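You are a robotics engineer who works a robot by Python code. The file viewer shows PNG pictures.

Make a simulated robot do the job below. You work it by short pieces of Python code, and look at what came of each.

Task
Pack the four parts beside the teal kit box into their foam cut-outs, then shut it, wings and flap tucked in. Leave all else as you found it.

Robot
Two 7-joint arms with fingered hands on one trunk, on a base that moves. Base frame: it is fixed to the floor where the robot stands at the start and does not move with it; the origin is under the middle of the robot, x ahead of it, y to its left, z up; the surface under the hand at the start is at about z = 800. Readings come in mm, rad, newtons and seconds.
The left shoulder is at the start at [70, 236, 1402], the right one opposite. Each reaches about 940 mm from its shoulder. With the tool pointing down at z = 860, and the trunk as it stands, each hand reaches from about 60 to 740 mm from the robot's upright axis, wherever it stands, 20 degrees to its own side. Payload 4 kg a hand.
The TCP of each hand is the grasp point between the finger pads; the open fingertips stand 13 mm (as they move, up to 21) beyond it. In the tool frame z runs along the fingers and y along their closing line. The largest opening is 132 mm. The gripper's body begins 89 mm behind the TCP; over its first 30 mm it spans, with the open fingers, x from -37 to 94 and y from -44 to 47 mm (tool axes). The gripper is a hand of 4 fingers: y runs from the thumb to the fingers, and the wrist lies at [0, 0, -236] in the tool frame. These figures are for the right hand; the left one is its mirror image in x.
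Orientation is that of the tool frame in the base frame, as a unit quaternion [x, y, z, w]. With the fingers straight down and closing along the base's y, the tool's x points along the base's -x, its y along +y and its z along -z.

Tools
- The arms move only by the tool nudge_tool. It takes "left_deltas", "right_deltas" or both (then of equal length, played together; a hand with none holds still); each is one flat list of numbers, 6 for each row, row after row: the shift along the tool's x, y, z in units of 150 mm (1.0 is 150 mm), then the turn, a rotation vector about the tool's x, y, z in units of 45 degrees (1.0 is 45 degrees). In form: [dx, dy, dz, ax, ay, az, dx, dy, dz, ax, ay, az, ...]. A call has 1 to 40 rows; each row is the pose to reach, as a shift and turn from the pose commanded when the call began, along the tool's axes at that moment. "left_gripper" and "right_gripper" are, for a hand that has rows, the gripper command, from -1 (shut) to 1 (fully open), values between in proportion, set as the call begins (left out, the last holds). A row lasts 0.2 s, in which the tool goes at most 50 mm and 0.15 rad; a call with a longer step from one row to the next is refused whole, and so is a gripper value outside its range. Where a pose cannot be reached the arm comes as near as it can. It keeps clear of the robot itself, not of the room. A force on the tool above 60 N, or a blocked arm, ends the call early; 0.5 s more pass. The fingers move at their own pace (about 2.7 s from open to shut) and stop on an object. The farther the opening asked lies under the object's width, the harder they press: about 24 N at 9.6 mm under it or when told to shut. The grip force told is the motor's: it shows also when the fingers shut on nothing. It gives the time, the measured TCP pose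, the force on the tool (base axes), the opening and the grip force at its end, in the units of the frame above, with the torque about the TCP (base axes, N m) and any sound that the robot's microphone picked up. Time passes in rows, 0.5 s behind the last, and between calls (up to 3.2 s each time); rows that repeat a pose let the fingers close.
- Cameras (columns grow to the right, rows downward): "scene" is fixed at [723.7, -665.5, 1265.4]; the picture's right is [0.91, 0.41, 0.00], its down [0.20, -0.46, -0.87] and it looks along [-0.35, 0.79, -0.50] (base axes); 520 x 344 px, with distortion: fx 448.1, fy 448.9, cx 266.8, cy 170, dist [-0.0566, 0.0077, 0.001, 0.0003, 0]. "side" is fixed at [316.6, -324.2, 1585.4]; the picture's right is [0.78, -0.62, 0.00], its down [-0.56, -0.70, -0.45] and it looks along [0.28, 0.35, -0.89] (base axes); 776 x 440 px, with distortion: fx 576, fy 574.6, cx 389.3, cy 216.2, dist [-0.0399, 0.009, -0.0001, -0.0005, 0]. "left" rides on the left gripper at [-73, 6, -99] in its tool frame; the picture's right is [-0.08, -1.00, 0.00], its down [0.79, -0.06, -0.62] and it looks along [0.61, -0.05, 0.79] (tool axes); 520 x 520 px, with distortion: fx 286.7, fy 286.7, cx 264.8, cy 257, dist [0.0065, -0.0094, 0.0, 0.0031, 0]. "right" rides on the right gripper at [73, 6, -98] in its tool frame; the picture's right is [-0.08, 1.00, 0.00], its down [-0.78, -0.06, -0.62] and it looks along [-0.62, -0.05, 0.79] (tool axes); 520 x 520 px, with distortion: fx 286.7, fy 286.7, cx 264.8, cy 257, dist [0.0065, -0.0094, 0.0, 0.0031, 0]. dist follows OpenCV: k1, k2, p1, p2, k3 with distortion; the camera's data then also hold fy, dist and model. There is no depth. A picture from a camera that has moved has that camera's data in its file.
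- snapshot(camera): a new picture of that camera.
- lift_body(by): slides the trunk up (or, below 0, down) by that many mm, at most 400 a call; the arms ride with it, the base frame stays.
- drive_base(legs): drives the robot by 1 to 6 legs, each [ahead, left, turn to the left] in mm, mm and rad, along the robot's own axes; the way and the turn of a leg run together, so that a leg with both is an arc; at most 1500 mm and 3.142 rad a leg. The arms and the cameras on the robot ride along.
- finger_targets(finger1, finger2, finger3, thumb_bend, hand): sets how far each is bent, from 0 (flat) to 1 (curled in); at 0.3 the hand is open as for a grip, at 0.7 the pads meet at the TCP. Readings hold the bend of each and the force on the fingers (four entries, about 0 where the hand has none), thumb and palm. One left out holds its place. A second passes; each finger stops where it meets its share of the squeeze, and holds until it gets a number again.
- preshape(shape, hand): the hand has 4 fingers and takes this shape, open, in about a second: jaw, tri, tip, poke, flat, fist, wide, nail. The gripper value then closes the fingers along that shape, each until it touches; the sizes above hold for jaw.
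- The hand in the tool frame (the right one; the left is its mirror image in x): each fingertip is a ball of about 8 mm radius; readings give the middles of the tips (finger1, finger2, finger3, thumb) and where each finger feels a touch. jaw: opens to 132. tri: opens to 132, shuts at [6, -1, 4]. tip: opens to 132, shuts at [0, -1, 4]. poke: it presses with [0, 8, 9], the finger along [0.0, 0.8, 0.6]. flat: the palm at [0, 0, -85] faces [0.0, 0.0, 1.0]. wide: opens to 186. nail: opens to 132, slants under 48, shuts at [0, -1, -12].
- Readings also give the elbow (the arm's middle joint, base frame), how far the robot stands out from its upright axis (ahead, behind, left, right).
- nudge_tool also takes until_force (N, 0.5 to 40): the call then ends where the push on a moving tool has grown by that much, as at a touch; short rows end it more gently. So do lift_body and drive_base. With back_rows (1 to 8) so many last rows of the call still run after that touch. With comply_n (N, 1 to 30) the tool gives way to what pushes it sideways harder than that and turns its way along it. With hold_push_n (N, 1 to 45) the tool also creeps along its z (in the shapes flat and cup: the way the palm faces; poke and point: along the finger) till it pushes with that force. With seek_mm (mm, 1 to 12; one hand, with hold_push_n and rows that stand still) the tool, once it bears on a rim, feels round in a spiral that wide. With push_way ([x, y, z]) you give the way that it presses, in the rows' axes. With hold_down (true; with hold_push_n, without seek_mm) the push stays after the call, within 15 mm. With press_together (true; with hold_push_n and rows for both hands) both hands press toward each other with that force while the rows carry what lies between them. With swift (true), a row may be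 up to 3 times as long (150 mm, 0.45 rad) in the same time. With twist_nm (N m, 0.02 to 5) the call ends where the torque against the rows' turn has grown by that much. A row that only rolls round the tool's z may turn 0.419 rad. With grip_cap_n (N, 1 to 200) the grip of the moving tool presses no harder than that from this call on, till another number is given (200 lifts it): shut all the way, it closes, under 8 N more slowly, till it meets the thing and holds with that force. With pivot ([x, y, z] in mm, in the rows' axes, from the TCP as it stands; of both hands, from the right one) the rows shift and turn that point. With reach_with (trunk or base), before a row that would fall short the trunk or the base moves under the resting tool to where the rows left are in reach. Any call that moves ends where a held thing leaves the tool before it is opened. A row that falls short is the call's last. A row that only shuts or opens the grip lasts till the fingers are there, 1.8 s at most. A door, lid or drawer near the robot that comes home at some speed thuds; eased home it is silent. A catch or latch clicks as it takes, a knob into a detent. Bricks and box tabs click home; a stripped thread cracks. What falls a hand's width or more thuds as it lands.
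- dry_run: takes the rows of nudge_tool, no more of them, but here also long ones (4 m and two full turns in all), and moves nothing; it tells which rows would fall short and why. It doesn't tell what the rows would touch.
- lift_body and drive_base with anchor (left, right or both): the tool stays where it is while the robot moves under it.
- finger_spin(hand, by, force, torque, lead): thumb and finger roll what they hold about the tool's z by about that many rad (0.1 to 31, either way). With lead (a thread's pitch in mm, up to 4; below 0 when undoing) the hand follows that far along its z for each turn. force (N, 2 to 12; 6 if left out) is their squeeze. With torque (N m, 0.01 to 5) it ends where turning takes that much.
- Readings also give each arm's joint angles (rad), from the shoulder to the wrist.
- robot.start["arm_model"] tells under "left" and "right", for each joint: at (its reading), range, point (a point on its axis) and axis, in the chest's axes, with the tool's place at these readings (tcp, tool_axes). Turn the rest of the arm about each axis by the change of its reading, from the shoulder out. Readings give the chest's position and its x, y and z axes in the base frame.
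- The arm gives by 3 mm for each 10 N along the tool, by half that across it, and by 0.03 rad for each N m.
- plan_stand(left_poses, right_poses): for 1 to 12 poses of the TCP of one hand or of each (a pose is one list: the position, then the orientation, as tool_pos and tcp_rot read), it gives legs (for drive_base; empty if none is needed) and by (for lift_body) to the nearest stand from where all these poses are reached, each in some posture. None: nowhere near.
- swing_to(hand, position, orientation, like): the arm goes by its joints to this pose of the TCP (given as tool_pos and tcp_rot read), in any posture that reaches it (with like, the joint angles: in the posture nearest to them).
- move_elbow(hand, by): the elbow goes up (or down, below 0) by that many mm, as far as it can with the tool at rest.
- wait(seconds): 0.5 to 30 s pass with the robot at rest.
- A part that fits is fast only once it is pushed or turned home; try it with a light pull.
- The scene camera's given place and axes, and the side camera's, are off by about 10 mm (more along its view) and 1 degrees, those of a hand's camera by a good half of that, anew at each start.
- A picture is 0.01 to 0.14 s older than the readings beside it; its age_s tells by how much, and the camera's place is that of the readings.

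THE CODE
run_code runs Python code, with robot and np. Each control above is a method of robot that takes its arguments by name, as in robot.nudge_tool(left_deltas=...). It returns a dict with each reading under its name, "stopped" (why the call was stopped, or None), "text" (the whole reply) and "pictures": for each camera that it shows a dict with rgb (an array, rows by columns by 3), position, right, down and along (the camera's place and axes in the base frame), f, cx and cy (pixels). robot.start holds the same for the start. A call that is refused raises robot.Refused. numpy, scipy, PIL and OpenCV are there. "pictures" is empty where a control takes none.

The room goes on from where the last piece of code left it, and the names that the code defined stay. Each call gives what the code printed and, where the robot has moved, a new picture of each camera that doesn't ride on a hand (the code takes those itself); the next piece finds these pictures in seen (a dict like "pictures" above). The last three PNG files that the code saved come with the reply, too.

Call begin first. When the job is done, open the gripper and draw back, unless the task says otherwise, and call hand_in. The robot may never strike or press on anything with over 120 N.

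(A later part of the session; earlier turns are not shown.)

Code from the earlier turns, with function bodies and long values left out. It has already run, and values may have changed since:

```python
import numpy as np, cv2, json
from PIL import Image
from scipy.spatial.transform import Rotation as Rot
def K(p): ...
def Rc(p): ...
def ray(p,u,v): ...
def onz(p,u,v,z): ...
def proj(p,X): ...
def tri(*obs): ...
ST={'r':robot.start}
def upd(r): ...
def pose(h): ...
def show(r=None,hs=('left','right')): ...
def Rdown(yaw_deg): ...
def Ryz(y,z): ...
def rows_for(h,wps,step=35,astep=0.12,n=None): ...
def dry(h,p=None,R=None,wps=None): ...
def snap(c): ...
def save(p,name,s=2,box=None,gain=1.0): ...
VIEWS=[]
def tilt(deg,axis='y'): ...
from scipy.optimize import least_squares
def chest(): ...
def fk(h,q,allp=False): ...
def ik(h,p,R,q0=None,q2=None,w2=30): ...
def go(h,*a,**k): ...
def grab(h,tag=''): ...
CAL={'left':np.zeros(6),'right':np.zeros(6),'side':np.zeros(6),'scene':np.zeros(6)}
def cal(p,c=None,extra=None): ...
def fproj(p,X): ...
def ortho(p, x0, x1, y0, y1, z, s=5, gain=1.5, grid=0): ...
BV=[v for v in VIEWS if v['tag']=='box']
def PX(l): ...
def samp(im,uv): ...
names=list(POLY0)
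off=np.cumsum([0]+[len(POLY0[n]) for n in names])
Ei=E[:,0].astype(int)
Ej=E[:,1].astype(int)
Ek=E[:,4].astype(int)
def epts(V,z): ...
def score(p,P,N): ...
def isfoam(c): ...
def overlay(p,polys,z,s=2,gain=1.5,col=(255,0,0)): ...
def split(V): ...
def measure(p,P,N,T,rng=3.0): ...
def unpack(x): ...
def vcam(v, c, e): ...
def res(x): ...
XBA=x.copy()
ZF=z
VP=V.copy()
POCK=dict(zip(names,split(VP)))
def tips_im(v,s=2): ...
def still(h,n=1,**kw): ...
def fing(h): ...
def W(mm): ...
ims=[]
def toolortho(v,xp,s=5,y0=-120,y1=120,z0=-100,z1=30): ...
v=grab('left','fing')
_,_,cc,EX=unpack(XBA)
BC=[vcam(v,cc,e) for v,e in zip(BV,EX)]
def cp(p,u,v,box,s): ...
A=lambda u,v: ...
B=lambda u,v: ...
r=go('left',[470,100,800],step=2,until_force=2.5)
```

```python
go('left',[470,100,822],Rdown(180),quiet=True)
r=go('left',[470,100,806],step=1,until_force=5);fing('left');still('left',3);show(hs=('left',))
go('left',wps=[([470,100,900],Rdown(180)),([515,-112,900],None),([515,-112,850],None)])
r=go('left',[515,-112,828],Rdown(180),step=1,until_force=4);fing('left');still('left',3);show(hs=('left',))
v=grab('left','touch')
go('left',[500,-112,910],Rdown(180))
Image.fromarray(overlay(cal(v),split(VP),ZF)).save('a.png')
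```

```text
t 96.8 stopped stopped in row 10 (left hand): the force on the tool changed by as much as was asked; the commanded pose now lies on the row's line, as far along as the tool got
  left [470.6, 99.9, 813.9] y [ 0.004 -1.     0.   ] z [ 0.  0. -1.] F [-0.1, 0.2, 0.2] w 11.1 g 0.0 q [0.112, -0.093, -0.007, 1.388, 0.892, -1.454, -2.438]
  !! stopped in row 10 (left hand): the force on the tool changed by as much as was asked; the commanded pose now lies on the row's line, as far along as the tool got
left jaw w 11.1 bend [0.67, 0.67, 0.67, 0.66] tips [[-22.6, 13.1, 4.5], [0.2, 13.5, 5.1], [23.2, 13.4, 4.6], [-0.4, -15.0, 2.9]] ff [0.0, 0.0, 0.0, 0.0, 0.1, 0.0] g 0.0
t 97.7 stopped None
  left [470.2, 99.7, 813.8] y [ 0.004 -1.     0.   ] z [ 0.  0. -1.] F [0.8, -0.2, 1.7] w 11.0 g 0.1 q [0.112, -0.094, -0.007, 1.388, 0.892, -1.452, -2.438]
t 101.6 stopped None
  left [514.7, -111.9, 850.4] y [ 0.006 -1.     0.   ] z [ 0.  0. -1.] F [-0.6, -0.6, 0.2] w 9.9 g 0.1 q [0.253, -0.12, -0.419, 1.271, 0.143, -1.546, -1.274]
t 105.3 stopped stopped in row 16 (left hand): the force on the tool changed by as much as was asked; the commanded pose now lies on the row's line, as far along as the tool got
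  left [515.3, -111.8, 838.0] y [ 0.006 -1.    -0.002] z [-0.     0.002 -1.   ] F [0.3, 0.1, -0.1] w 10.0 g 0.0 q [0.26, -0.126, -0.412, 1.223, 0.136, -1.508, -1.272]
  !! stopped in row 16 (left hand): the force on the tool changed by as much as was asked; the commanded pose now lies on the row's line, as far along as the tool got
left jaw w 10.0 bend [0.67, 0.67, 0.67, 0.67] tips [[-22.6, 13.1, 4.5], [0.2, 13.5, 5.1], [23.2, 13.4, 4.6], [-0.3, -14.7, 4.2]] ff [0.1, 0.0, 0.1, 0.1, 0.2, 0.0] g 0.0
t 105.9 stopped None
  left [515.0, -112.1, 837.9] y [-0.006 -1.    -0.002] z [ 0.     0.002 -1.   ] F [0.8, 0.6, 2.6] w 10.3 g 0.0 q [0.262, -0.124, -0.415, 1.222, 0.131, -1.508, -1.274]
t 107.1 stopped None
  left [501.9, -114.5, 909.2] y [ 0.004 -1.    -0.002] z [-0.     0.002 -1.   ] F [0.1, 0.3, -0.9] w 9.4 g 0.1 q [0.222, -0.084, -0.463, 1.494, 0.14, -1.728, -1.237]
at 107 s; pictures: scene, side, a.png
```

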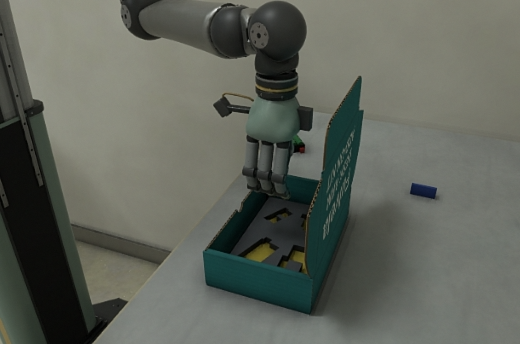

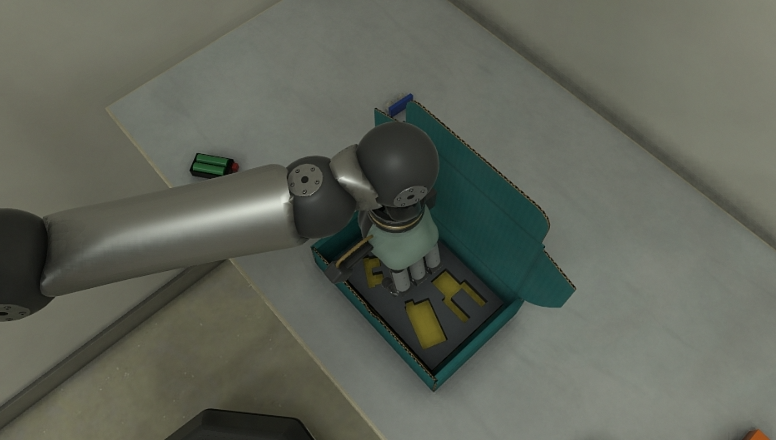

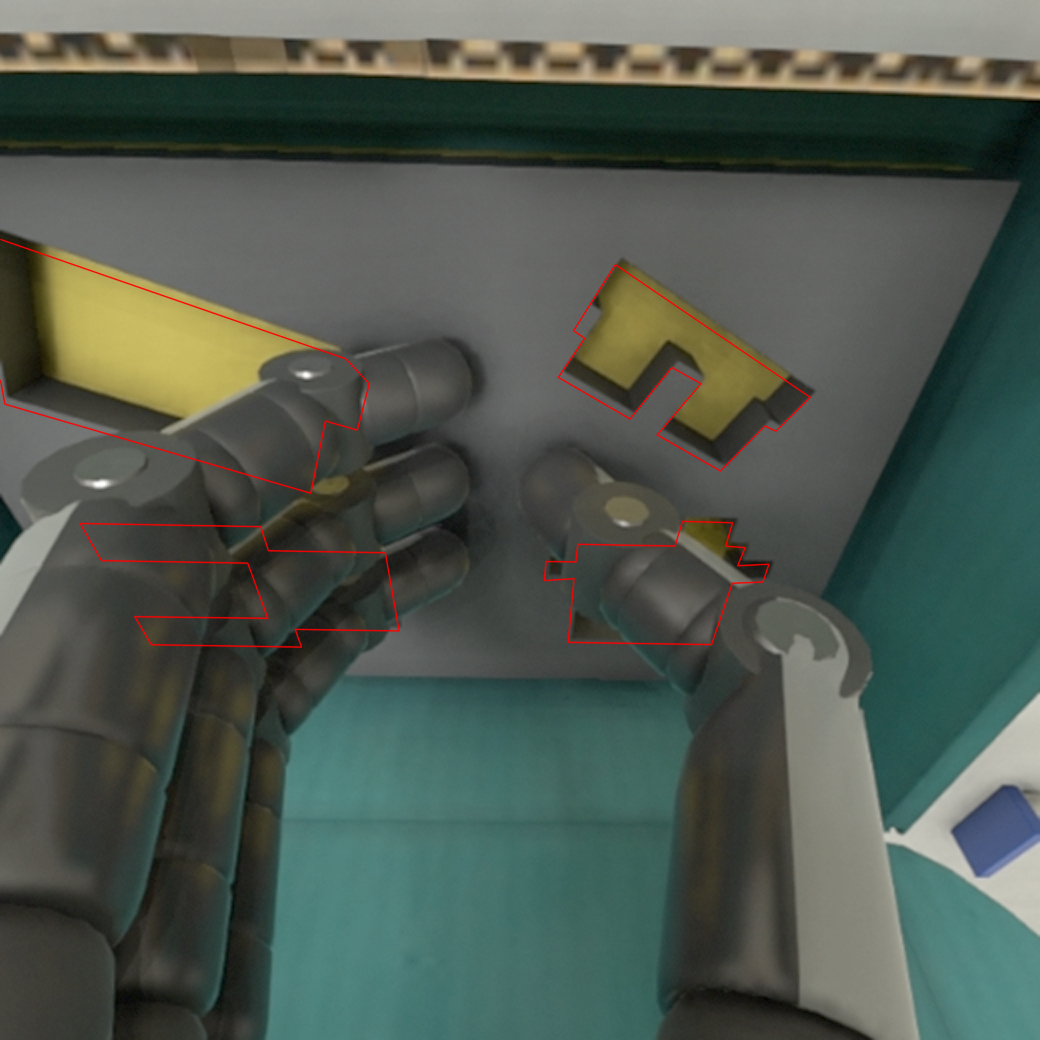

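```python
still('left',1,grip=1)
go('left',wps=[([470,60,930],Rdown(180)),([410,235,880],Rdown(180))]);b1=grab('left','batt')
go('left',[405,235,880],Rdown(240));b2=grab('left','batt')
go('left',[400,235,880],Rdown(180),quiet=True)
go('left',[405,230,870],Rdown(128));b3=grab('left','batt')
ims=[cv2.resize(v['rgb'][90:350,130:390],None,fx=2,fy=2,interpolation=cv2.INTER_CUBIC) for v in(b1,b2,b3)]
save(np.hstack(ims),'a.png',1,gain=1.6)
Image.fromarray(np.hstack([ortho(cal(v),350,450,185,285,814,5,grid=20) for v in(b1,b2,b3)])).save('b.png')
```

```text
t 112.4 stopped None
  left [407.9, 239.2, 879.3] y [-0.    -1.     0.002] z [ 0.002 -0.002 -1.   ] F [-0.3, -1.2, -0.9] w 132.0 g 0.0 q [-0.051, -0.035, 0.452, 1.752, -0.038, -1.688, -1.984]
t 114.5 stopped None
  left [405.4, 233.7, 879.5] y [ 0.868 -0.496 -0.004] z [-0.004 -0.    -1.   ] F [0.6, -0.4, -0.7] w 132.0 g 0.1 q [-0.075, 0.028, 0.3, 1.756, 0.382, -1.703, -1.194]
t 118.6 stopped None
  left [405.1, 230.1, 868.2] y [-0.784 -0.621  0.001] z [-0.005  0.004 -1.   ] F [0.1, 0.2, 0.5] w 132.0 g 0.1 q [-0.038, -0.068, 0.538, 1.73, -0.443, -1.672, -2.571]
at 119 s; pictures: scene, side, a.png, b.png
```

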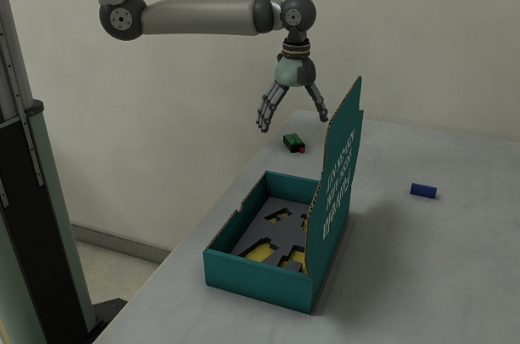

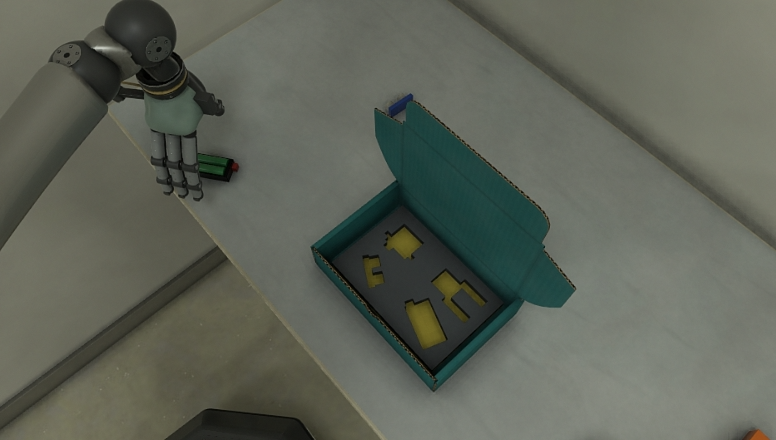

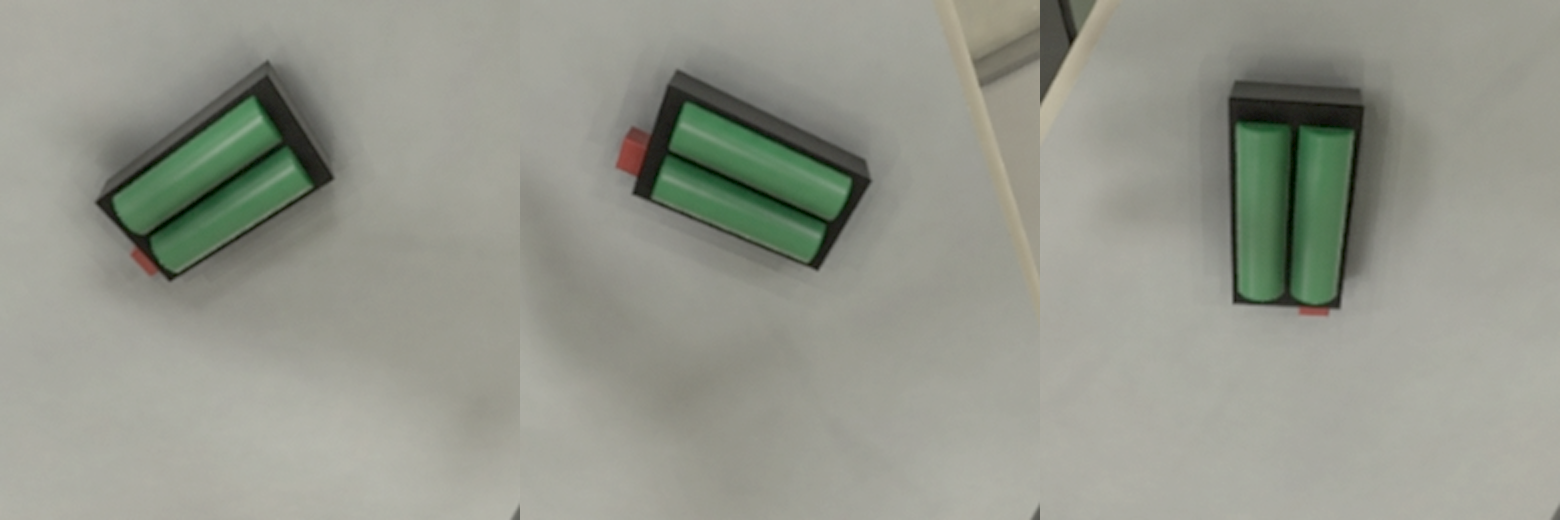

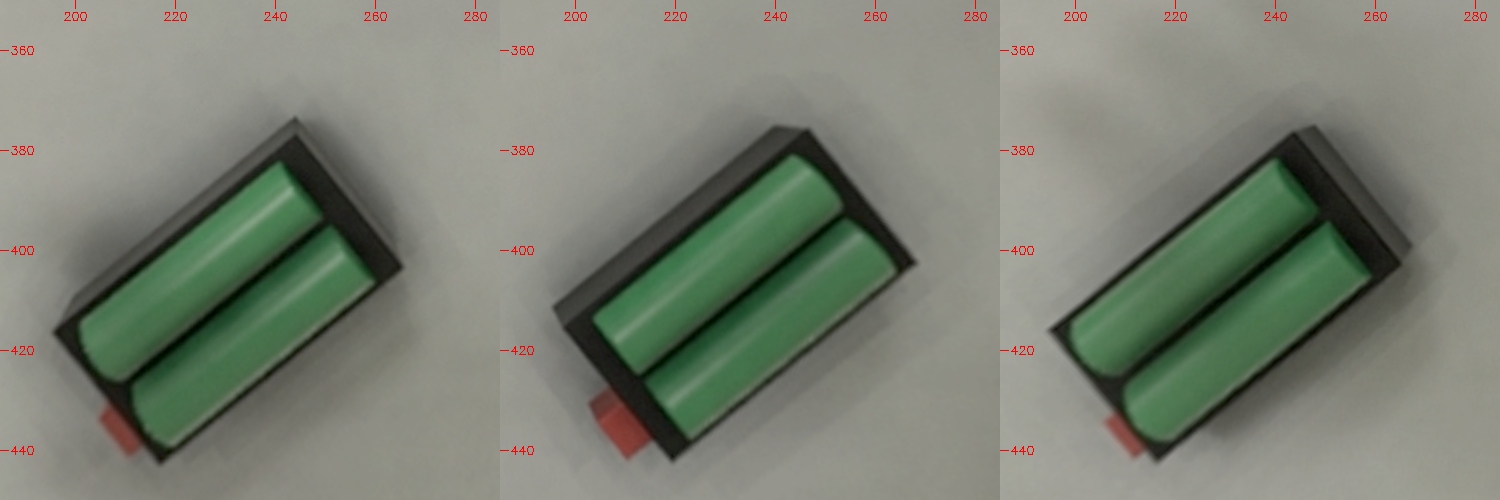

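```python
def fromortho(v,c,r,x0,y0,s,z):
    p=cal(v);u=fproj(p,np.array([x0+r/s,y0+c/s,z]));return (p,u[0],u[1])
cs=[[(296,135),(403,268),(160,464),(53,331)],[(307,130),(417,263),(173,462),(64,328)],[(295,132),(402,264),(157,462),(48,330)]]
BT=[]
for k in range(4):
    X,e=tri(*[fromortho(v,*cs[i][k],350,185,5,814) for i,v in enumerate((b1,b2,b3))]);print(X,e);BT.append(X)
BT=np.array(BT);bc=BT.mean(0);d=(BT[2]+BT[3]-BT[0]-BT[1])/2;ang=np.degrees(np.arctan2(d[1],d[0]));print(bc,ang,np.linalg.norm(d),np.linalg.norm(BT[1]-BT[0]),np.linalg.norm(BT[2]-BT[3]))
def fine(h,p,R,it=3,tol=0.5,atol=0.004):
    p=np.array(p,float)
    for i in range(it):
        q,Q=pose(h)
        if np.linalg.norm(q-p)<tol and (Q.inv()*R).magnitude()<atol:break
        go(h,p,R,quiet=True,hold=1,step=20)
    q,Q=pose(h);print('fine err',(q-p).round(2),(Q*R.inv()).as_rotvec().round(4),'F',ST['r'][h+'_force'])
u=d[:2]/np.linalg.norm(d[:2]);gp=np.r_[bc[:2]+3*u,818.3];gR=Rdown(ang+180)
still('left',1,grip=W(56))
fine('left',gp+[0,0,25],gR)
v=grab('left','pre');im=overlay(cal(v),[BT],0)
Image.fromarray(im).save('a.png')
```

```text
[376.  244.7 817.4] [0.5, 0.3, 0.3]
[401.7 265.6 818.2] [0.6, 0.3, 0.4]
[440.2 218.1 818.2] [0.5, 0.3, 0.2]
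[414.4 197.  818.1] [0.3, 0.1, 0.2]
[408.075 231.35  817.975] -51.069654726101284 61.19056299790022 33.13517768173276 33.329566453825954
fine err [ 0.44 -0.62  1.3 ] [ 0.002 -0.001  0.003] F [-0.4, 0.1, 0.1]
at 123 s; pictures: scene, side, a.png
```

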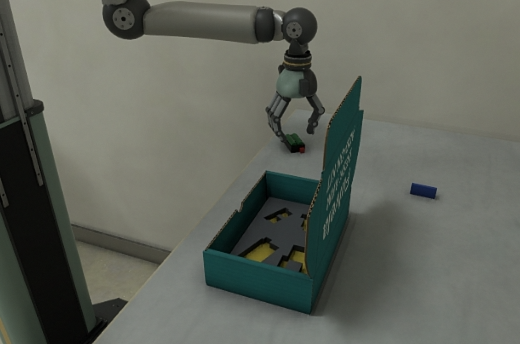

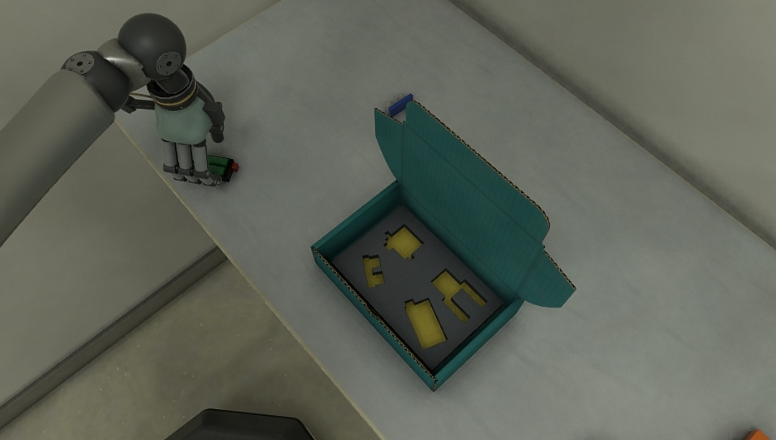

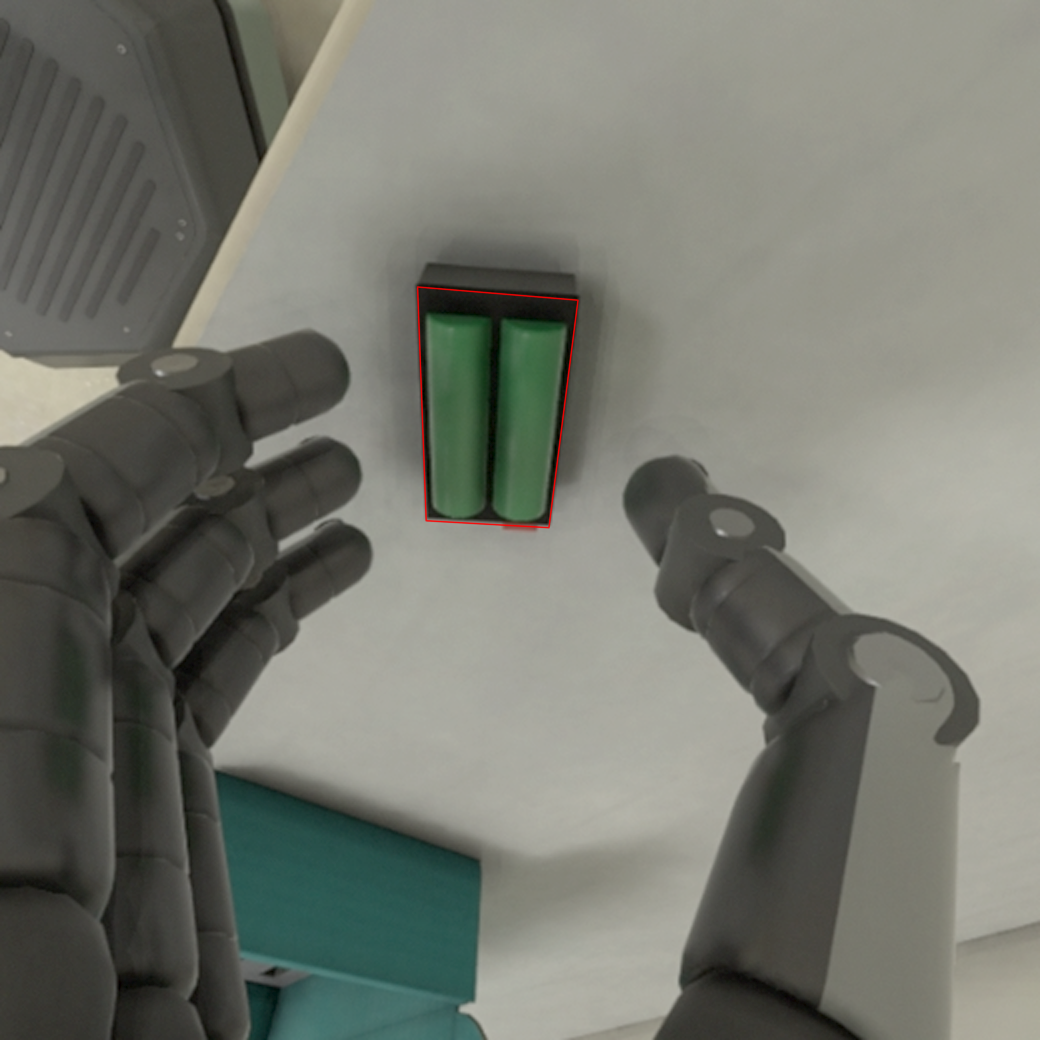

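```python
gp2=gp+gR.apply([0,0.8,0])
still('left',1,grip=W(46))
go('left',gp2,gR,step=6,quiet=True);fine('left',gp2,gR,it=2,tol=0.7)
still('left',4,grip=-1,grip_cap_n=12);still('left',3);fing('left');show(hs=('left',))
g0=grab('left','held');GP0=pose('left')
go('left',pose('left')[0]+[0,0,30],step=6);fing('left')
g1=grab('left','held')
def intool(X,P): return P[1].inv().apply(np.array(X)-P[0])
def inbase(X,P): return P[1].apply(X)+P[0]
BTt=intool(BT,GP0);print(BTt)
Image.fromarray(np.hstack([overlay(cal(g),[inbase(BTt,(g['tp'],g['tR']))],0,3)[350:1100,380:1150] for g in(g0,g1)])).save('a.png')
```

```text
fine err [ 1.06 -1.91 -0.9 ] [-0.007 -0.005 -0.008] F [-0.7, -0.6, 0.4]
left jaw w 30.4 bend [0.62, 0.62, 0.62, 0.6] tips [[-22.9, 21.9, 4.4], [-0.5, 21.0, 4.9], [22.9, 21.6, 4.4], [0.5, -25.2, 2.6]] ff [3.4, 3.9, 3.4, 0.1, 10.7, 0.0] g 12.4
t 129.5 stopped None
  left [409.9, 227.1, 817.4] y [-0.781 -0.625  0.   ] z [ 0.003 -0.004 -1.   ] F [-0.3, 1.0, -0.8] w 30.4 g 12.4 q [-0.047, -0.003, 0.476, 1.564, -0.431, -1.513, -2.512]
t 130.9 stopped None
  left [409.7, 226.8, 849.3] y [-0.781 -0.625  0.002] z [ 0.002 -0.005 -1.   ] F [-0.2, 0.1, -0.1] w 30.4 g 12.1 q [-0.037, -0.047, 0.524, 1.662, -0.463, -1.607, -2.531]
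left jaw w 30.4 bend [0.62, 0.62, 0.62, 0.6] tips [[-22.9, 21.9, 4.4], [-0.5, 21.0, 4.9], [22.9, 21.6, 4.4], [0.5, -25.2, 2.6]] ff [3.5, 3.9, 3.5, 0.0, 10.8, 0.0] g 12.1
[[-34.921  15.474  -0.155]
 [-35.181 -17.65   -0.959]
 [ 25.961 -18.036  -0.685]
 [ 26.317  15.291  -0.581]]
at 131 s; pictures: scene, side, a.png
```

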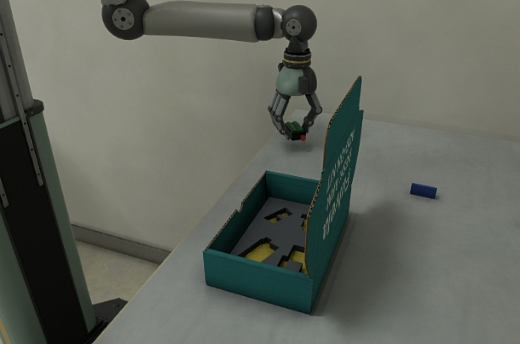

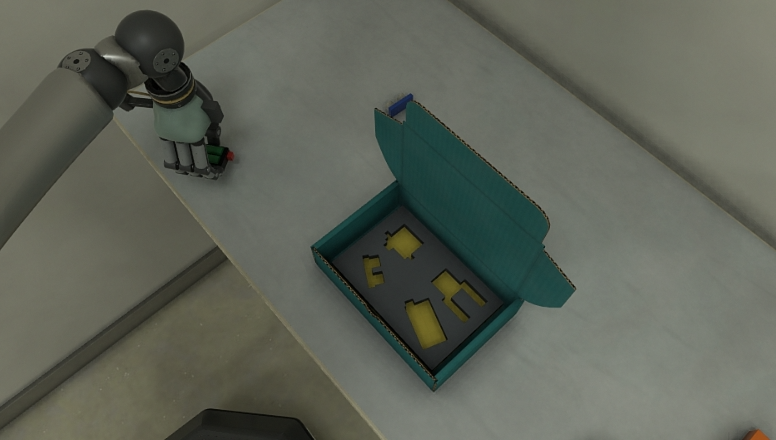

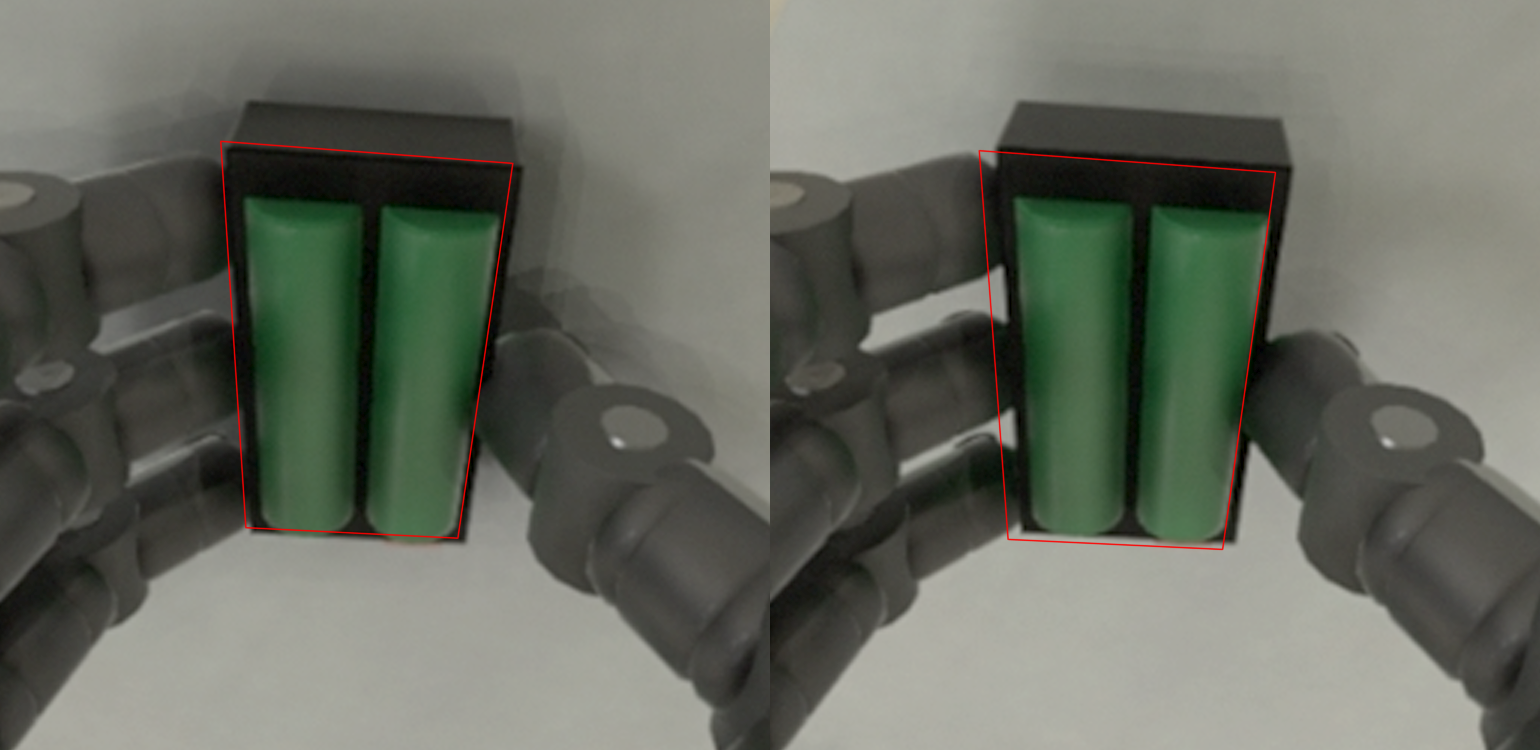

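```python
CT={}
for h in('left','right'):
    vs=[v for v in VIEWS if v['hand']==h]
    ps=np.array([v['tR'].inv().apply(v['position']-v['tp']) for v in vs]);Rs=Rot.concatenate([v['tR'].inv()*Rot.from_matrix(Rc(v).T) for v in vs])
    CT[h]=(np.median(ps,0),Rs.mean());print(h,CT[h][0],ps.std(0),(Rs*Rs.mean().inv()).as_rotvec().std(0))
def toolof(p,calibrated=True):
    # tool pose that belongs to a (calibrated) camera
    h=p['hand'];c=CAL[h];R=Rot.from_matrix(np.array([p['right'],p['down'],p['along']]).T)*Rot.from_rotvec(c[3:]).inv()
    pos=p['position']-R.apply(c[:3]);tR=R*CT[h][1].inv();return pos-tR.apply(CT[h][0]),tR
# tidy polygons
def rect_poly(P,ang):
    a=np.radians(ang);M=np.array([[np.cos(a),np.sin(a)],[-np.sin(a),np.cos(a)]]);Q=P@M.T;return Q,M
Vn=VP.copy()
Q,M=rect_poly(POCK['batt'],72.6);Q[1,0]=Q[2,0]=Q[6,0];Q[2,1]=Q[3,1];Vn[off[0]:off[1]]=Q@M
Q,M=rect_poly(POCK['sens'],62.6);Q[10,1]=Q[11,1]=Q[2,1];Vn[off[1]:off[2]]=Q@M
ANG={'batt':72.6,'sens':62.6,'fork':92.7,'servo':92.7}
def rectify(V):
    out=[]
    for n,P in zip(names,split(V)):
        Q,M=rect_poly(P,ANG[n]);Q2=Q.copy()
        for i in range(len(Q)):
            j=(i+1)%len(Q);k=0 if abs(Q[j,0]-Q[i,0])<abs(Q[j,1]-Q[i,1]) else 1
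            Q2[i,k]=Q2[j,k]=(Q[i,k]+Q[j,k])/2
        out.append(Q2@M)
    return np.vstack(out)
Vn=rectify(Vn)
for it in range(3):
    P,N,T=epts(Vn,ZF);acc=[[] for _ in range(len(Vn))]
    for p in BC:
        ob=measure(p,P,N,T,2)
        for i,u,v_,a,b in ob:
            i=int(i);o,d=ray(p,u,v_);X=o+d*(ZF-o[2])/d[2];acc[Ei[i]].append((X-P[i])@N[i])
    for i in range(len(Vn)):
        k=np.where(Ei==i)[0][0];s=np.median(acc[i]);Vn[i]+=s*N[k,:2];Vn[Ej[k]]+=s*N[k,:2]
VP=Vn;POCK=dict(zip(names,split(VP)))
for n in names: Q,M=rect_poly(POCK[n]-POCK[n][0],ANG[n]);print(n,Q.round(1).tolist())
def camfit(v,use=None,mask=None,rngs=(5,3,2),V=None,sig=(1.0,0.25)):
    v['fl']=v['rgb'].astype(np.float32);e=np.zeros(6);P,N,T=epts(VP if V is None else V,ZF)
    sel=np.ones(len(P),bool) if use is None else np.isin(Ek,[names.index(n) for n in use])
    f=lambda e:cal(v,None,e*np.r_[1,1,1,.01,.01,.01])
    if mask is not None:
        u=np.clip(fproj(f(e),P),0,519).astype(int);sel&=~mask[u[:,1],u[:,0]]
    P,N,T=P[sel],N[sel],T[sel]
    for rg in rngs:
        ob=measure(f(e),P,N,T,rg)
        def rs(e):
            u=fproj(f(e),P[ob[:,0].astype(int)]);d=((u-ob[:,1:3])*ob[:,3:5]).sum(1)
            return np.r_[np.sign(d)*np.sqrt(np.log1p(d*d/0.25)),e/np.r_[[sig[0]]*3,[sig[1]]*3]]
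        e=least_squares(rs,e).x
    u=fproj(f(e),P[ob[:,0].astype(int)]);d=((u-ob[:,1:3])*ob[:,3:5]).sum(1)
    print('camfit',e.round(2),'n',len(ob),'inl',int((abs(d)<0.6).sum()))
    return f(e)
# part corners in the tool frame from g1
def planetool(v,uvs,zt):
    p=cal(v);P=toolof(p);out=[]
    for u,w in uvs:
        o,d=ray(p,u,w);o=intool(o,P);d=P[1].inv().apply(d);out.append(o+d*(zt-o[2])/d[2])
    return np.array(out)
cc_=lambda u,v:((u+380+.5)/3-.5,(v+350+.5)/3-.5)
top=planetool(g1,[cc_(996-770,149),cc_(1293-770,167),cc_(1236-770,544),cc_(1021-770,531)],-0.6);print(top,np.linalg.norm(np.roll(top,-1,0)-top,axis=1))
bot=planetool(g1,[cc_(1018-770,100),cc_(1282-770,119)],17.4);print(bot)
```

```text
left [-72.239   4.798 -99.488] [0.918 0.995 0.943] [0.001 0.002 0.001]
right [ 72.858   5.512 -97.557] [0.813 0.628 1.015] [0.001 0.001 0.001]
batt [[0.0, 0.0], [64.2, -0.0], [64.2, -2.8], [71.0, -2.8], [71.0, -15.4], [64.0, -15.4], [64.0, -36.2], [0.0, -36.2]]
sens [[0.0, 0.0], [50.3, -0.0], [50.3, -9.6], [47.3, -9.6], [47.3, -23.5], [28.9, -23.5], [28.9, -9.6], [21.4, -9.6], [21.4, -23.5], [3.0, -23.5], [3.0, -9.7], [-0.0, -9.7]]
fork [[0.0, 0.0], [44.3, -0.0], [44.3, -8.0], [73.9, -8.0], [73.9, -38.2], [44.1, -38.2], [44.1, -46.0], [-0.1, -46.0], [-0.1, -33.7], [37.6, -33.7], [37.6, -12.3], [-0.0, -12.3]]
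servo [[0.0, 0.0], [24.9, -0.0], [24.9, 7.9], [37.4, 7.9], [37.4, -0.0], [42.3, -0.0], [42.3, -6.1], [50.3, -6.1], [50.3, -12.5], [42.3, -12.5], [42.3, -38.2], [0.0, -38.2], [0.0, -12.5], [-7.8, -12.5], [-7.8, -5.9], [0.0, -5.9]]
[[-33.766  14.977  -0.6  ]
 [-34.199 -18.524  -0.6  ]
 [ 27.16  -19.044  -0.6  ]
 [ 26.866  14.633  -0.6  ]] [33.504 61.362 33.679 60.633]
[[-33.402  15.276  17.4  ]
 [-33.527 -18.966  17.4  ]]
at 131 s; pictures: none, as the robot has not moved
```

```python
def rectc(n,idx): return POCK[n][idx].mean(0)
PC={'batt':rectc('batt',[0,1,6,7])};print(PC)
part_t=np.array([-3.5,-2.0,17.4]);part_yaw=-0.4
Rp=Rdown(252.2)
go('left',wps=[(pose('left')[0]+[0,0,70],None),([450,150,930],Rdown(190)),([470,40,930],Rp)])
r=upd(robot.drive_base(legs=[[0,-130,0]]));show();print(r['robot x, y, heading']);STAND=2
tgt=np.r_[PC['batt'],824]-Rp.apply(part_t);print(tgt)
go('left',tgt+[0,0,70],Rp)
go('left',tgt+[0,0,35],Rp,step=10)
upd(robot.wait(seconds=1));show(hs=('left',))
v=grab('left','place')
boxt=lambda c,L,Wd,yaw,z:np.array([np.r_[c[:2]+Rot.from_euler('z',yaw,degrees=True).apply([a*L/2,b*Wd/2,0])[:2],z] for a,b in((-1,1),(-1,-1),(1,-1),(1,1))])
PB=boxt(part_t,61.1,33.3,part_yaw,17.4)
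p=cal(v);im=overlay(p,split(VP),ZF,2)
Image.fromarray(im).save('a.png')
```

```text
{'batt': array([ 500.53 , -178.807])}
t 135.5 stopped None
  left [471.8, 40.6, 927.5] y [ 0.953 -0.302 -0.   ] z [ 0.     0.003 -1.   ] F [0.2, 1.5, -0.9] w 30.4 g 12.1 q [0.07, 0.096, -0.276, 1.77, 0.428, -1.833, -0.452]
t 137.3 stopped None
  left [470.5, -92.6, 929.6] y [ 0.952 -0.306 -0.002] z [-0.001  0.004 -1.   ] F [-0.8, 0.0, -0.9] w 30.4 g 12.5 q [0.07, 0.094, -0.276, 1.77, 0.426, -1.833, -0.454]
  right [539.0, -753.7, 928.7] y [0.004 1.    0.   ] z [ 0.004 -0.    -1.   ] F [0.7, -0.9, 0.2] w 132.1 g 0.2 q [0.351, 0.182, 0.38, 1.33, 0.201, -1.719, -2.185]
[3.4, -285.2, 0.0]
[ 503.505 -176.086  841.4  ]
t 138.4 stopped None
  left [503.6, -175.2, 910.0] y [ 0.953 -0.303 -0.002] z [-0.003 -0.002 -1.   ] F [-0.4, -0.2, -0.6] w 30.4 g 12.2 q [0.195, -0.005, -0.415, 1.557, 0.428, -1.752, -0.323]
t 139.6 stopped None
  left [503.0, -175.5, 875.4] y [ 0.953 -0.304  0.001] z [ 0.002  0.004 -1.   ] F [-0.3, -0.3, 0.0] w 30.4 g 11.5 q [0.176, -0.035, -0.387, 1.471, 0.415, -1.649, -0.337]
t 140.6 stopped None
  left [502.9, -175.5, 875.6] y [ 0.953 -0.304  0.001] z [ 0.002  0.004 -1.   ] F [0.1, -0.1, -0.3] w 30.4 g 12.0 q [0.176, -0.035, -0.389, 1.471, 0.417, -1.649, -0.337]
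at 141 s; pictures: scene, side, a.png
```

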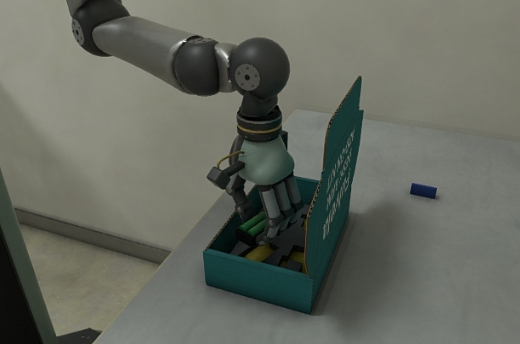

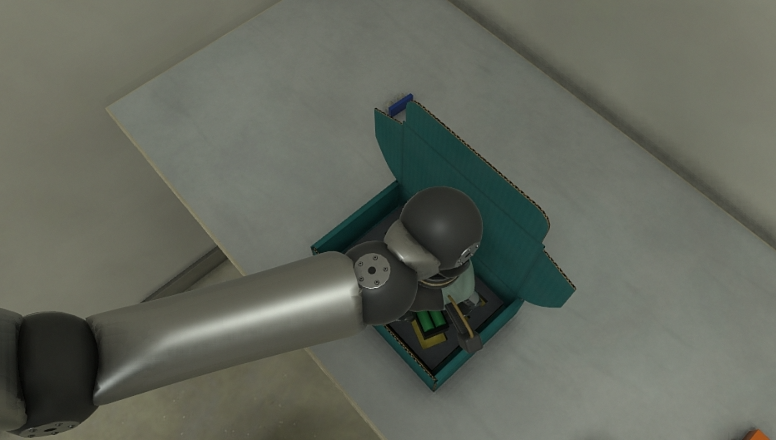

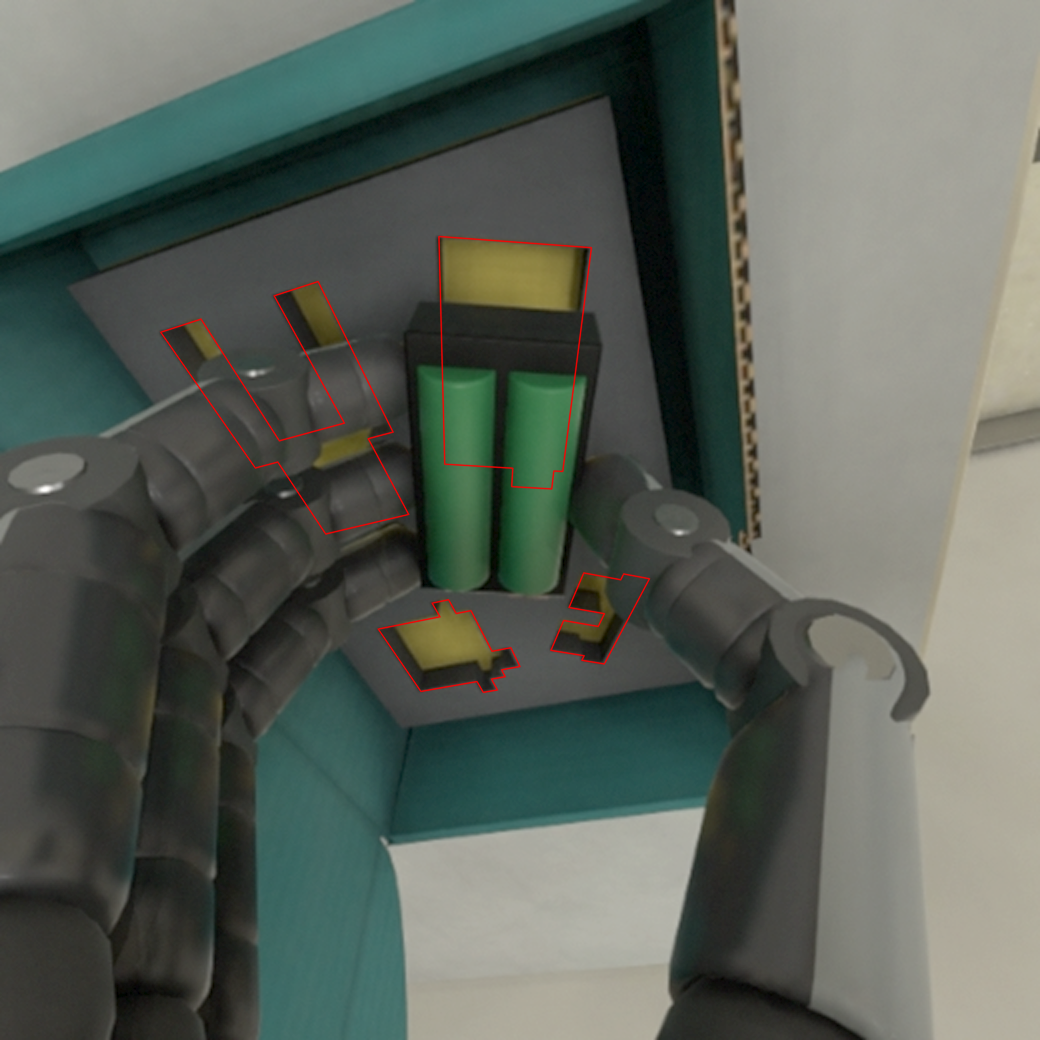

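```python
def rel(h,d=(0,0,0),yaw=0,rv=None,step=10,hold=1,**kw):
    p,R=pose(h);Rn=(Rot.from_rotvec(rv) if rv is not None else Rot.from_euler('z',yaw,degrees=True))*R
    return go(h,p+np.array(d,float),Rn,step=step,hold=hold,quiet=True,**kw)
def mkmask(v,th=95):
    g=v['rgb'].astype(float);m=(g.min(-1)<th)
    return cv2.dilate(cv2.morphologyEx(m.astype(np.uint8),cv2.MORPH_CLOSE,np.ones((15,15))),np.ones((9,9)))>0
MASK=mkmask(g1)
def offset(h,pt,pyaw,target,tang,outline,wait=1.0,zoom=(130,90,400,360),name='a.png',s=4,use=None):
    if wait: upd(robot.wait(seconds=wait))
    v=grab(h,'place');p=camfit(v,use=use,mask=MASK);P=toolof(p)
    X=inbase(pt,P);ax=P[1].apply(Rot.from_euler('z',pyaw,degrees=True).apply([1,0,0]))
    dy=(tang-np.degrees(np.arctan2(ax[1],ax[0]))+180)%360-180
    e=np.r_[target-X[:2],X[2]-ZF];print('need dx,dy',e[:2].round(2),'height',e[2].round(1),'dyaw',round(dy,2),'tool z',P[1].apply([0,0,1]).round(3),'read',pose(h)[0],'F',ST['r'][h+'_force'])
    im=overlay(p,split(VP),ZF,s)
    for O in outline:
        uv=(fproj(p,inbase(O,P))+.5)*s-.5;cv2.polylines(im,[np.round(uv*16).astype(np.int32)],True,(0,255,255),1,cv2.LINE_AA,4)
    Image.fromarray(im[zoom[1]*s:zoom[3]*s,zoom[0]*s:zoom[2]*s]).save(name)
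    return e,dy
e,dy=offset('left',part_t,part_yaw,PC['batt'],72.6,[PB],wait=0)
rel('left',[e[0],e[1],-(e[2]-5)],dy,step=5,until_force=4)
e,dy=offset('left',part_t,part_yaw,PC['batt'],72.6,[PB]);fing('left')
```

```text
camfit [-0.43  0.05  0.18  0.03  0.02  0.18] n 98 inl 95
need dx,dy [-0.55 -1.6 ] height 34.4 dyaw -0.1 tool z [ 0.002  0.002 -1.   ] read [ 502.9 -175.5  875.6] F [0.1, -0.1, -0.3]
camfit [ 0.69  0.71  0.59 -0.02  0.01  0.12] n 109 inl 106
need dx,dy [-1.11  0.33] height 6.9 dyaw -0.12 tool z [ 0.003  0.003 -1.   ] read [ 503.3 -177.9  847.6] F [-0.5, -0.1, -0.9]
left jaw w 30.4 bend [0.62, 0.62, 0.62, 0.6] tips [[-22.9, 21.9, 4.4], [-0.5, 21.0, 4.9], [22.9, 21.6, 4.4], [0.5, -25.2, 2.6]] ff [3.3, 3.9, 3.5, 0.0, 10.8, 0.0] g 11.9
at 143 s; pictures: scene, side, a.png
```

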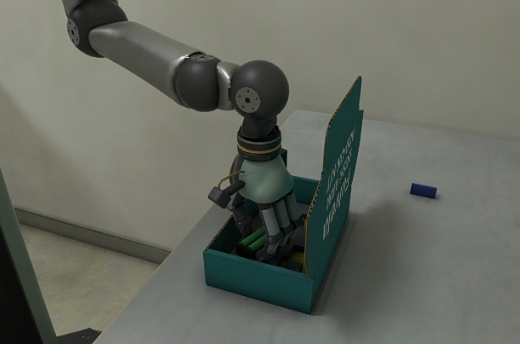

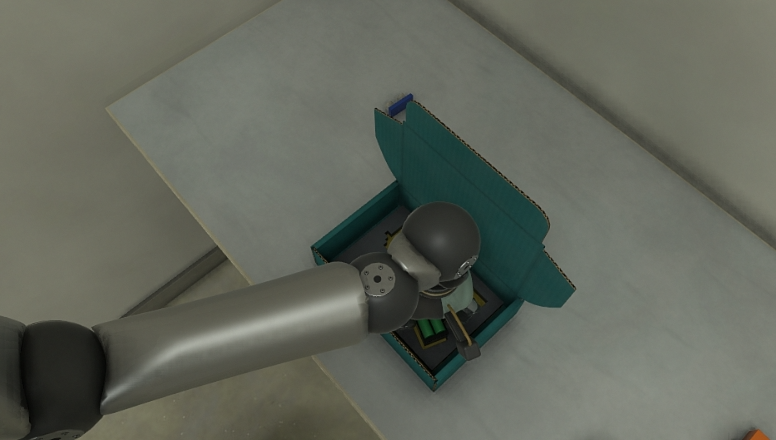

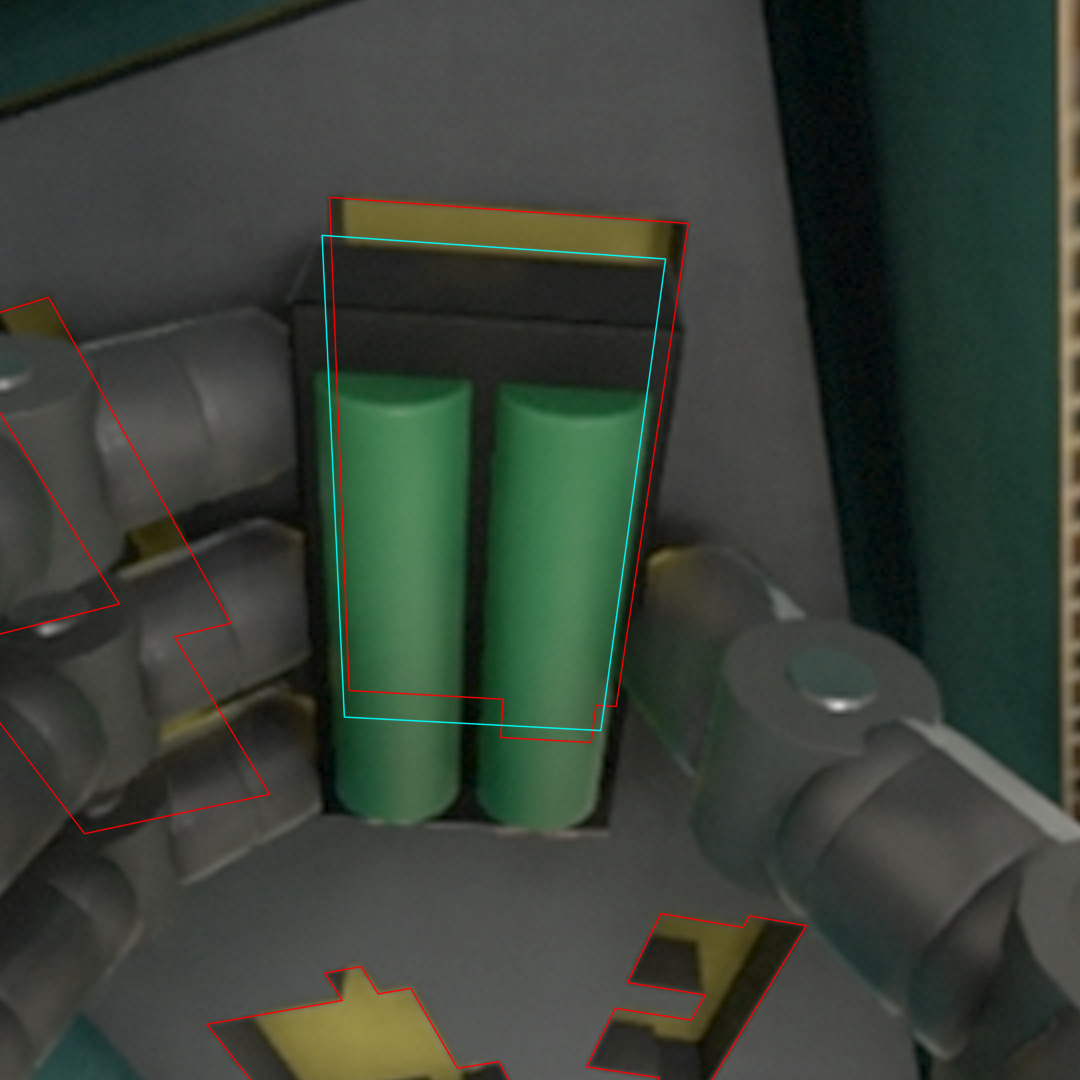

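```python
rel('left',[e[0],e[1],-(e[2]-2)],dy,step=2,until_force=4)
e,dy=offset('left',part_t,part_yaw,PC['batt'],72.6,[PB]);fing('left')
```

```text
camfit [-0.79  0.27  0.58 -0.12  0.08  0.26] n 108 inl 105
need dx,dy [-0.12  0.16] height 1.2 dyaw 0.37 tool z [ 0.002  0.004 -1.   ] read [ 502.3 -176.3  842.1] F [-0.2, -0.3, -0.8]
left jaw w 30.4 bend [0.62, 0.62, 0.62, 0.6] tips [[-22.9, 21.9, 4.4], [-0.5, 21.0, 4.9], [22.9, 21.6, 4.4], [0.5, -25.2, 2.6]] ff [3.3, 3.9, 3.4, 0.0, 10.7, 0.0] g 11.7
at 145 s; pictures: scene, side, a.png
```

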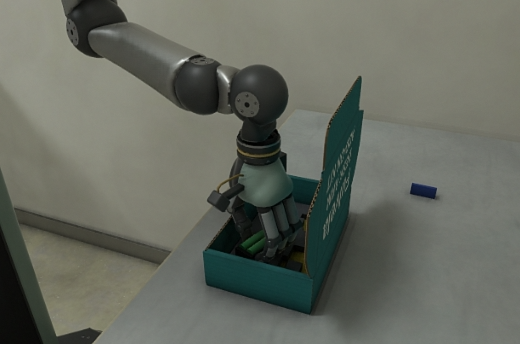

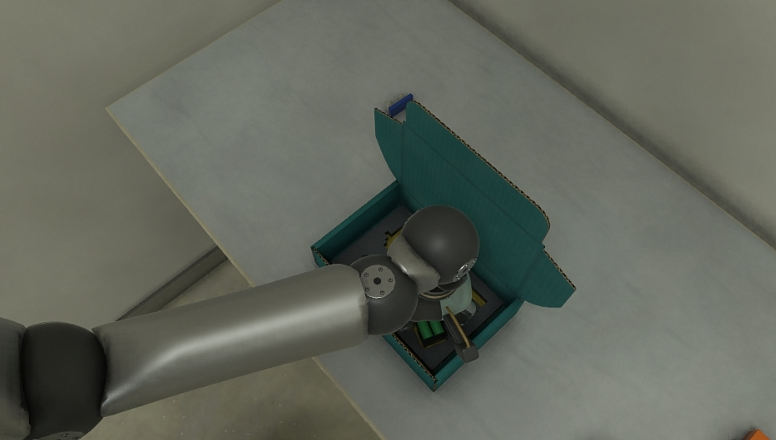

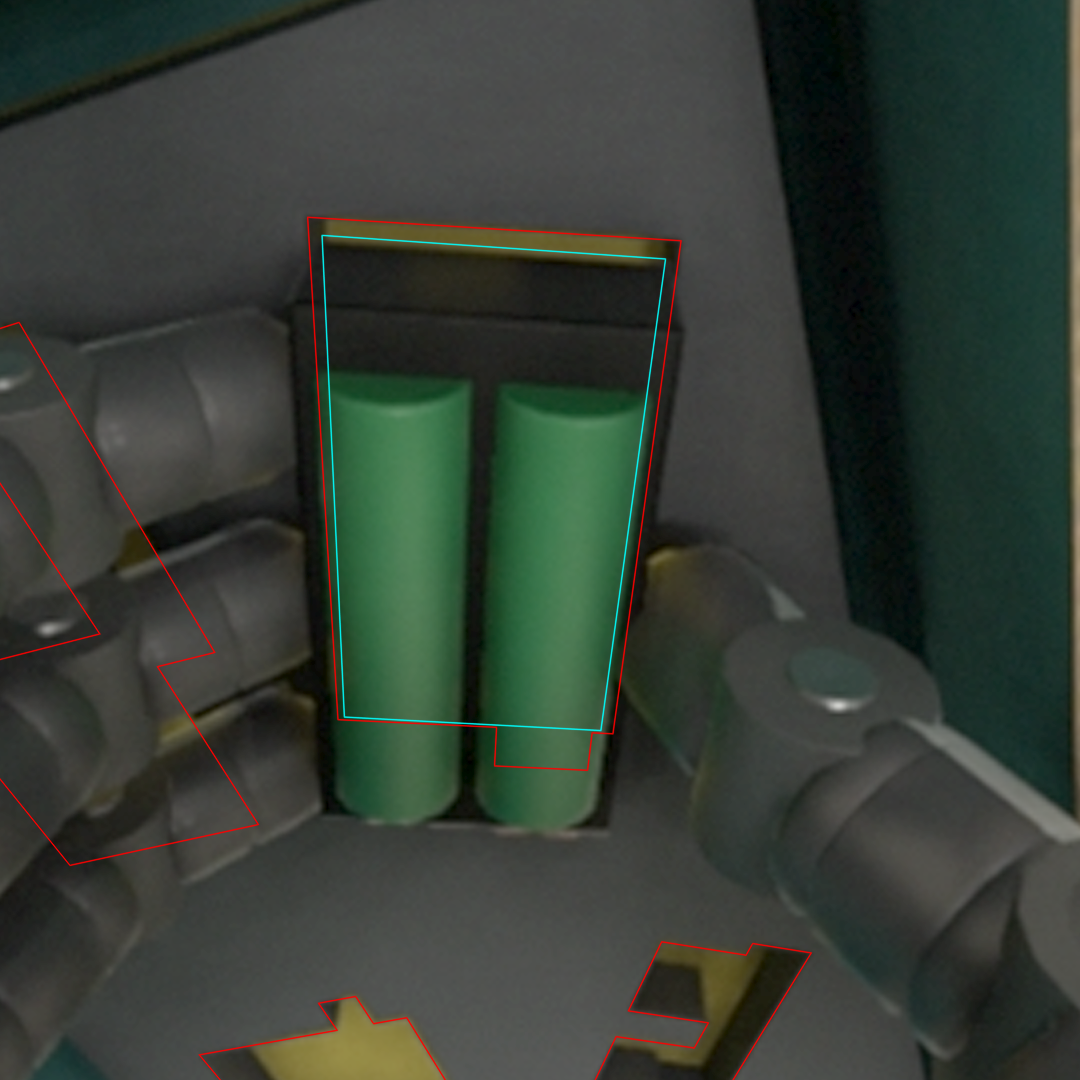

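```python
rel('left',[-0.15,-0.2,-6],0.1,step=1,until_force=3)
e,dy=offset('left',part_t,part_yaw,PC['batt'],72.6,[PB]);fing('left')
```

```text
camfit [-0.54  1.37  0.35 -0.02  0.14  0.25] n 109 inl 104
need dx,dy [ 0.57 -0.34] height -3.4 dyaw 0.33 tool z [ 0.004  0.003 -1.   ] read [ 502.  -176.7  837.3] F [0.7, 0.4, 2.0]
left jaw w 30.4 bend [0.62, 0.62, 0.62, 0.6] tips [[-22.9, 21.9, 4.4], [-0.5, 21.0, 4.9], [22.9, 21.6, 4.4], [0.5, -25.2, 2.6]] ff [3.4, 6.6, 3.5, 0.1, 10.9, 0.0] g 11.7
at 148 s; pictures: scene, side, a.png
```

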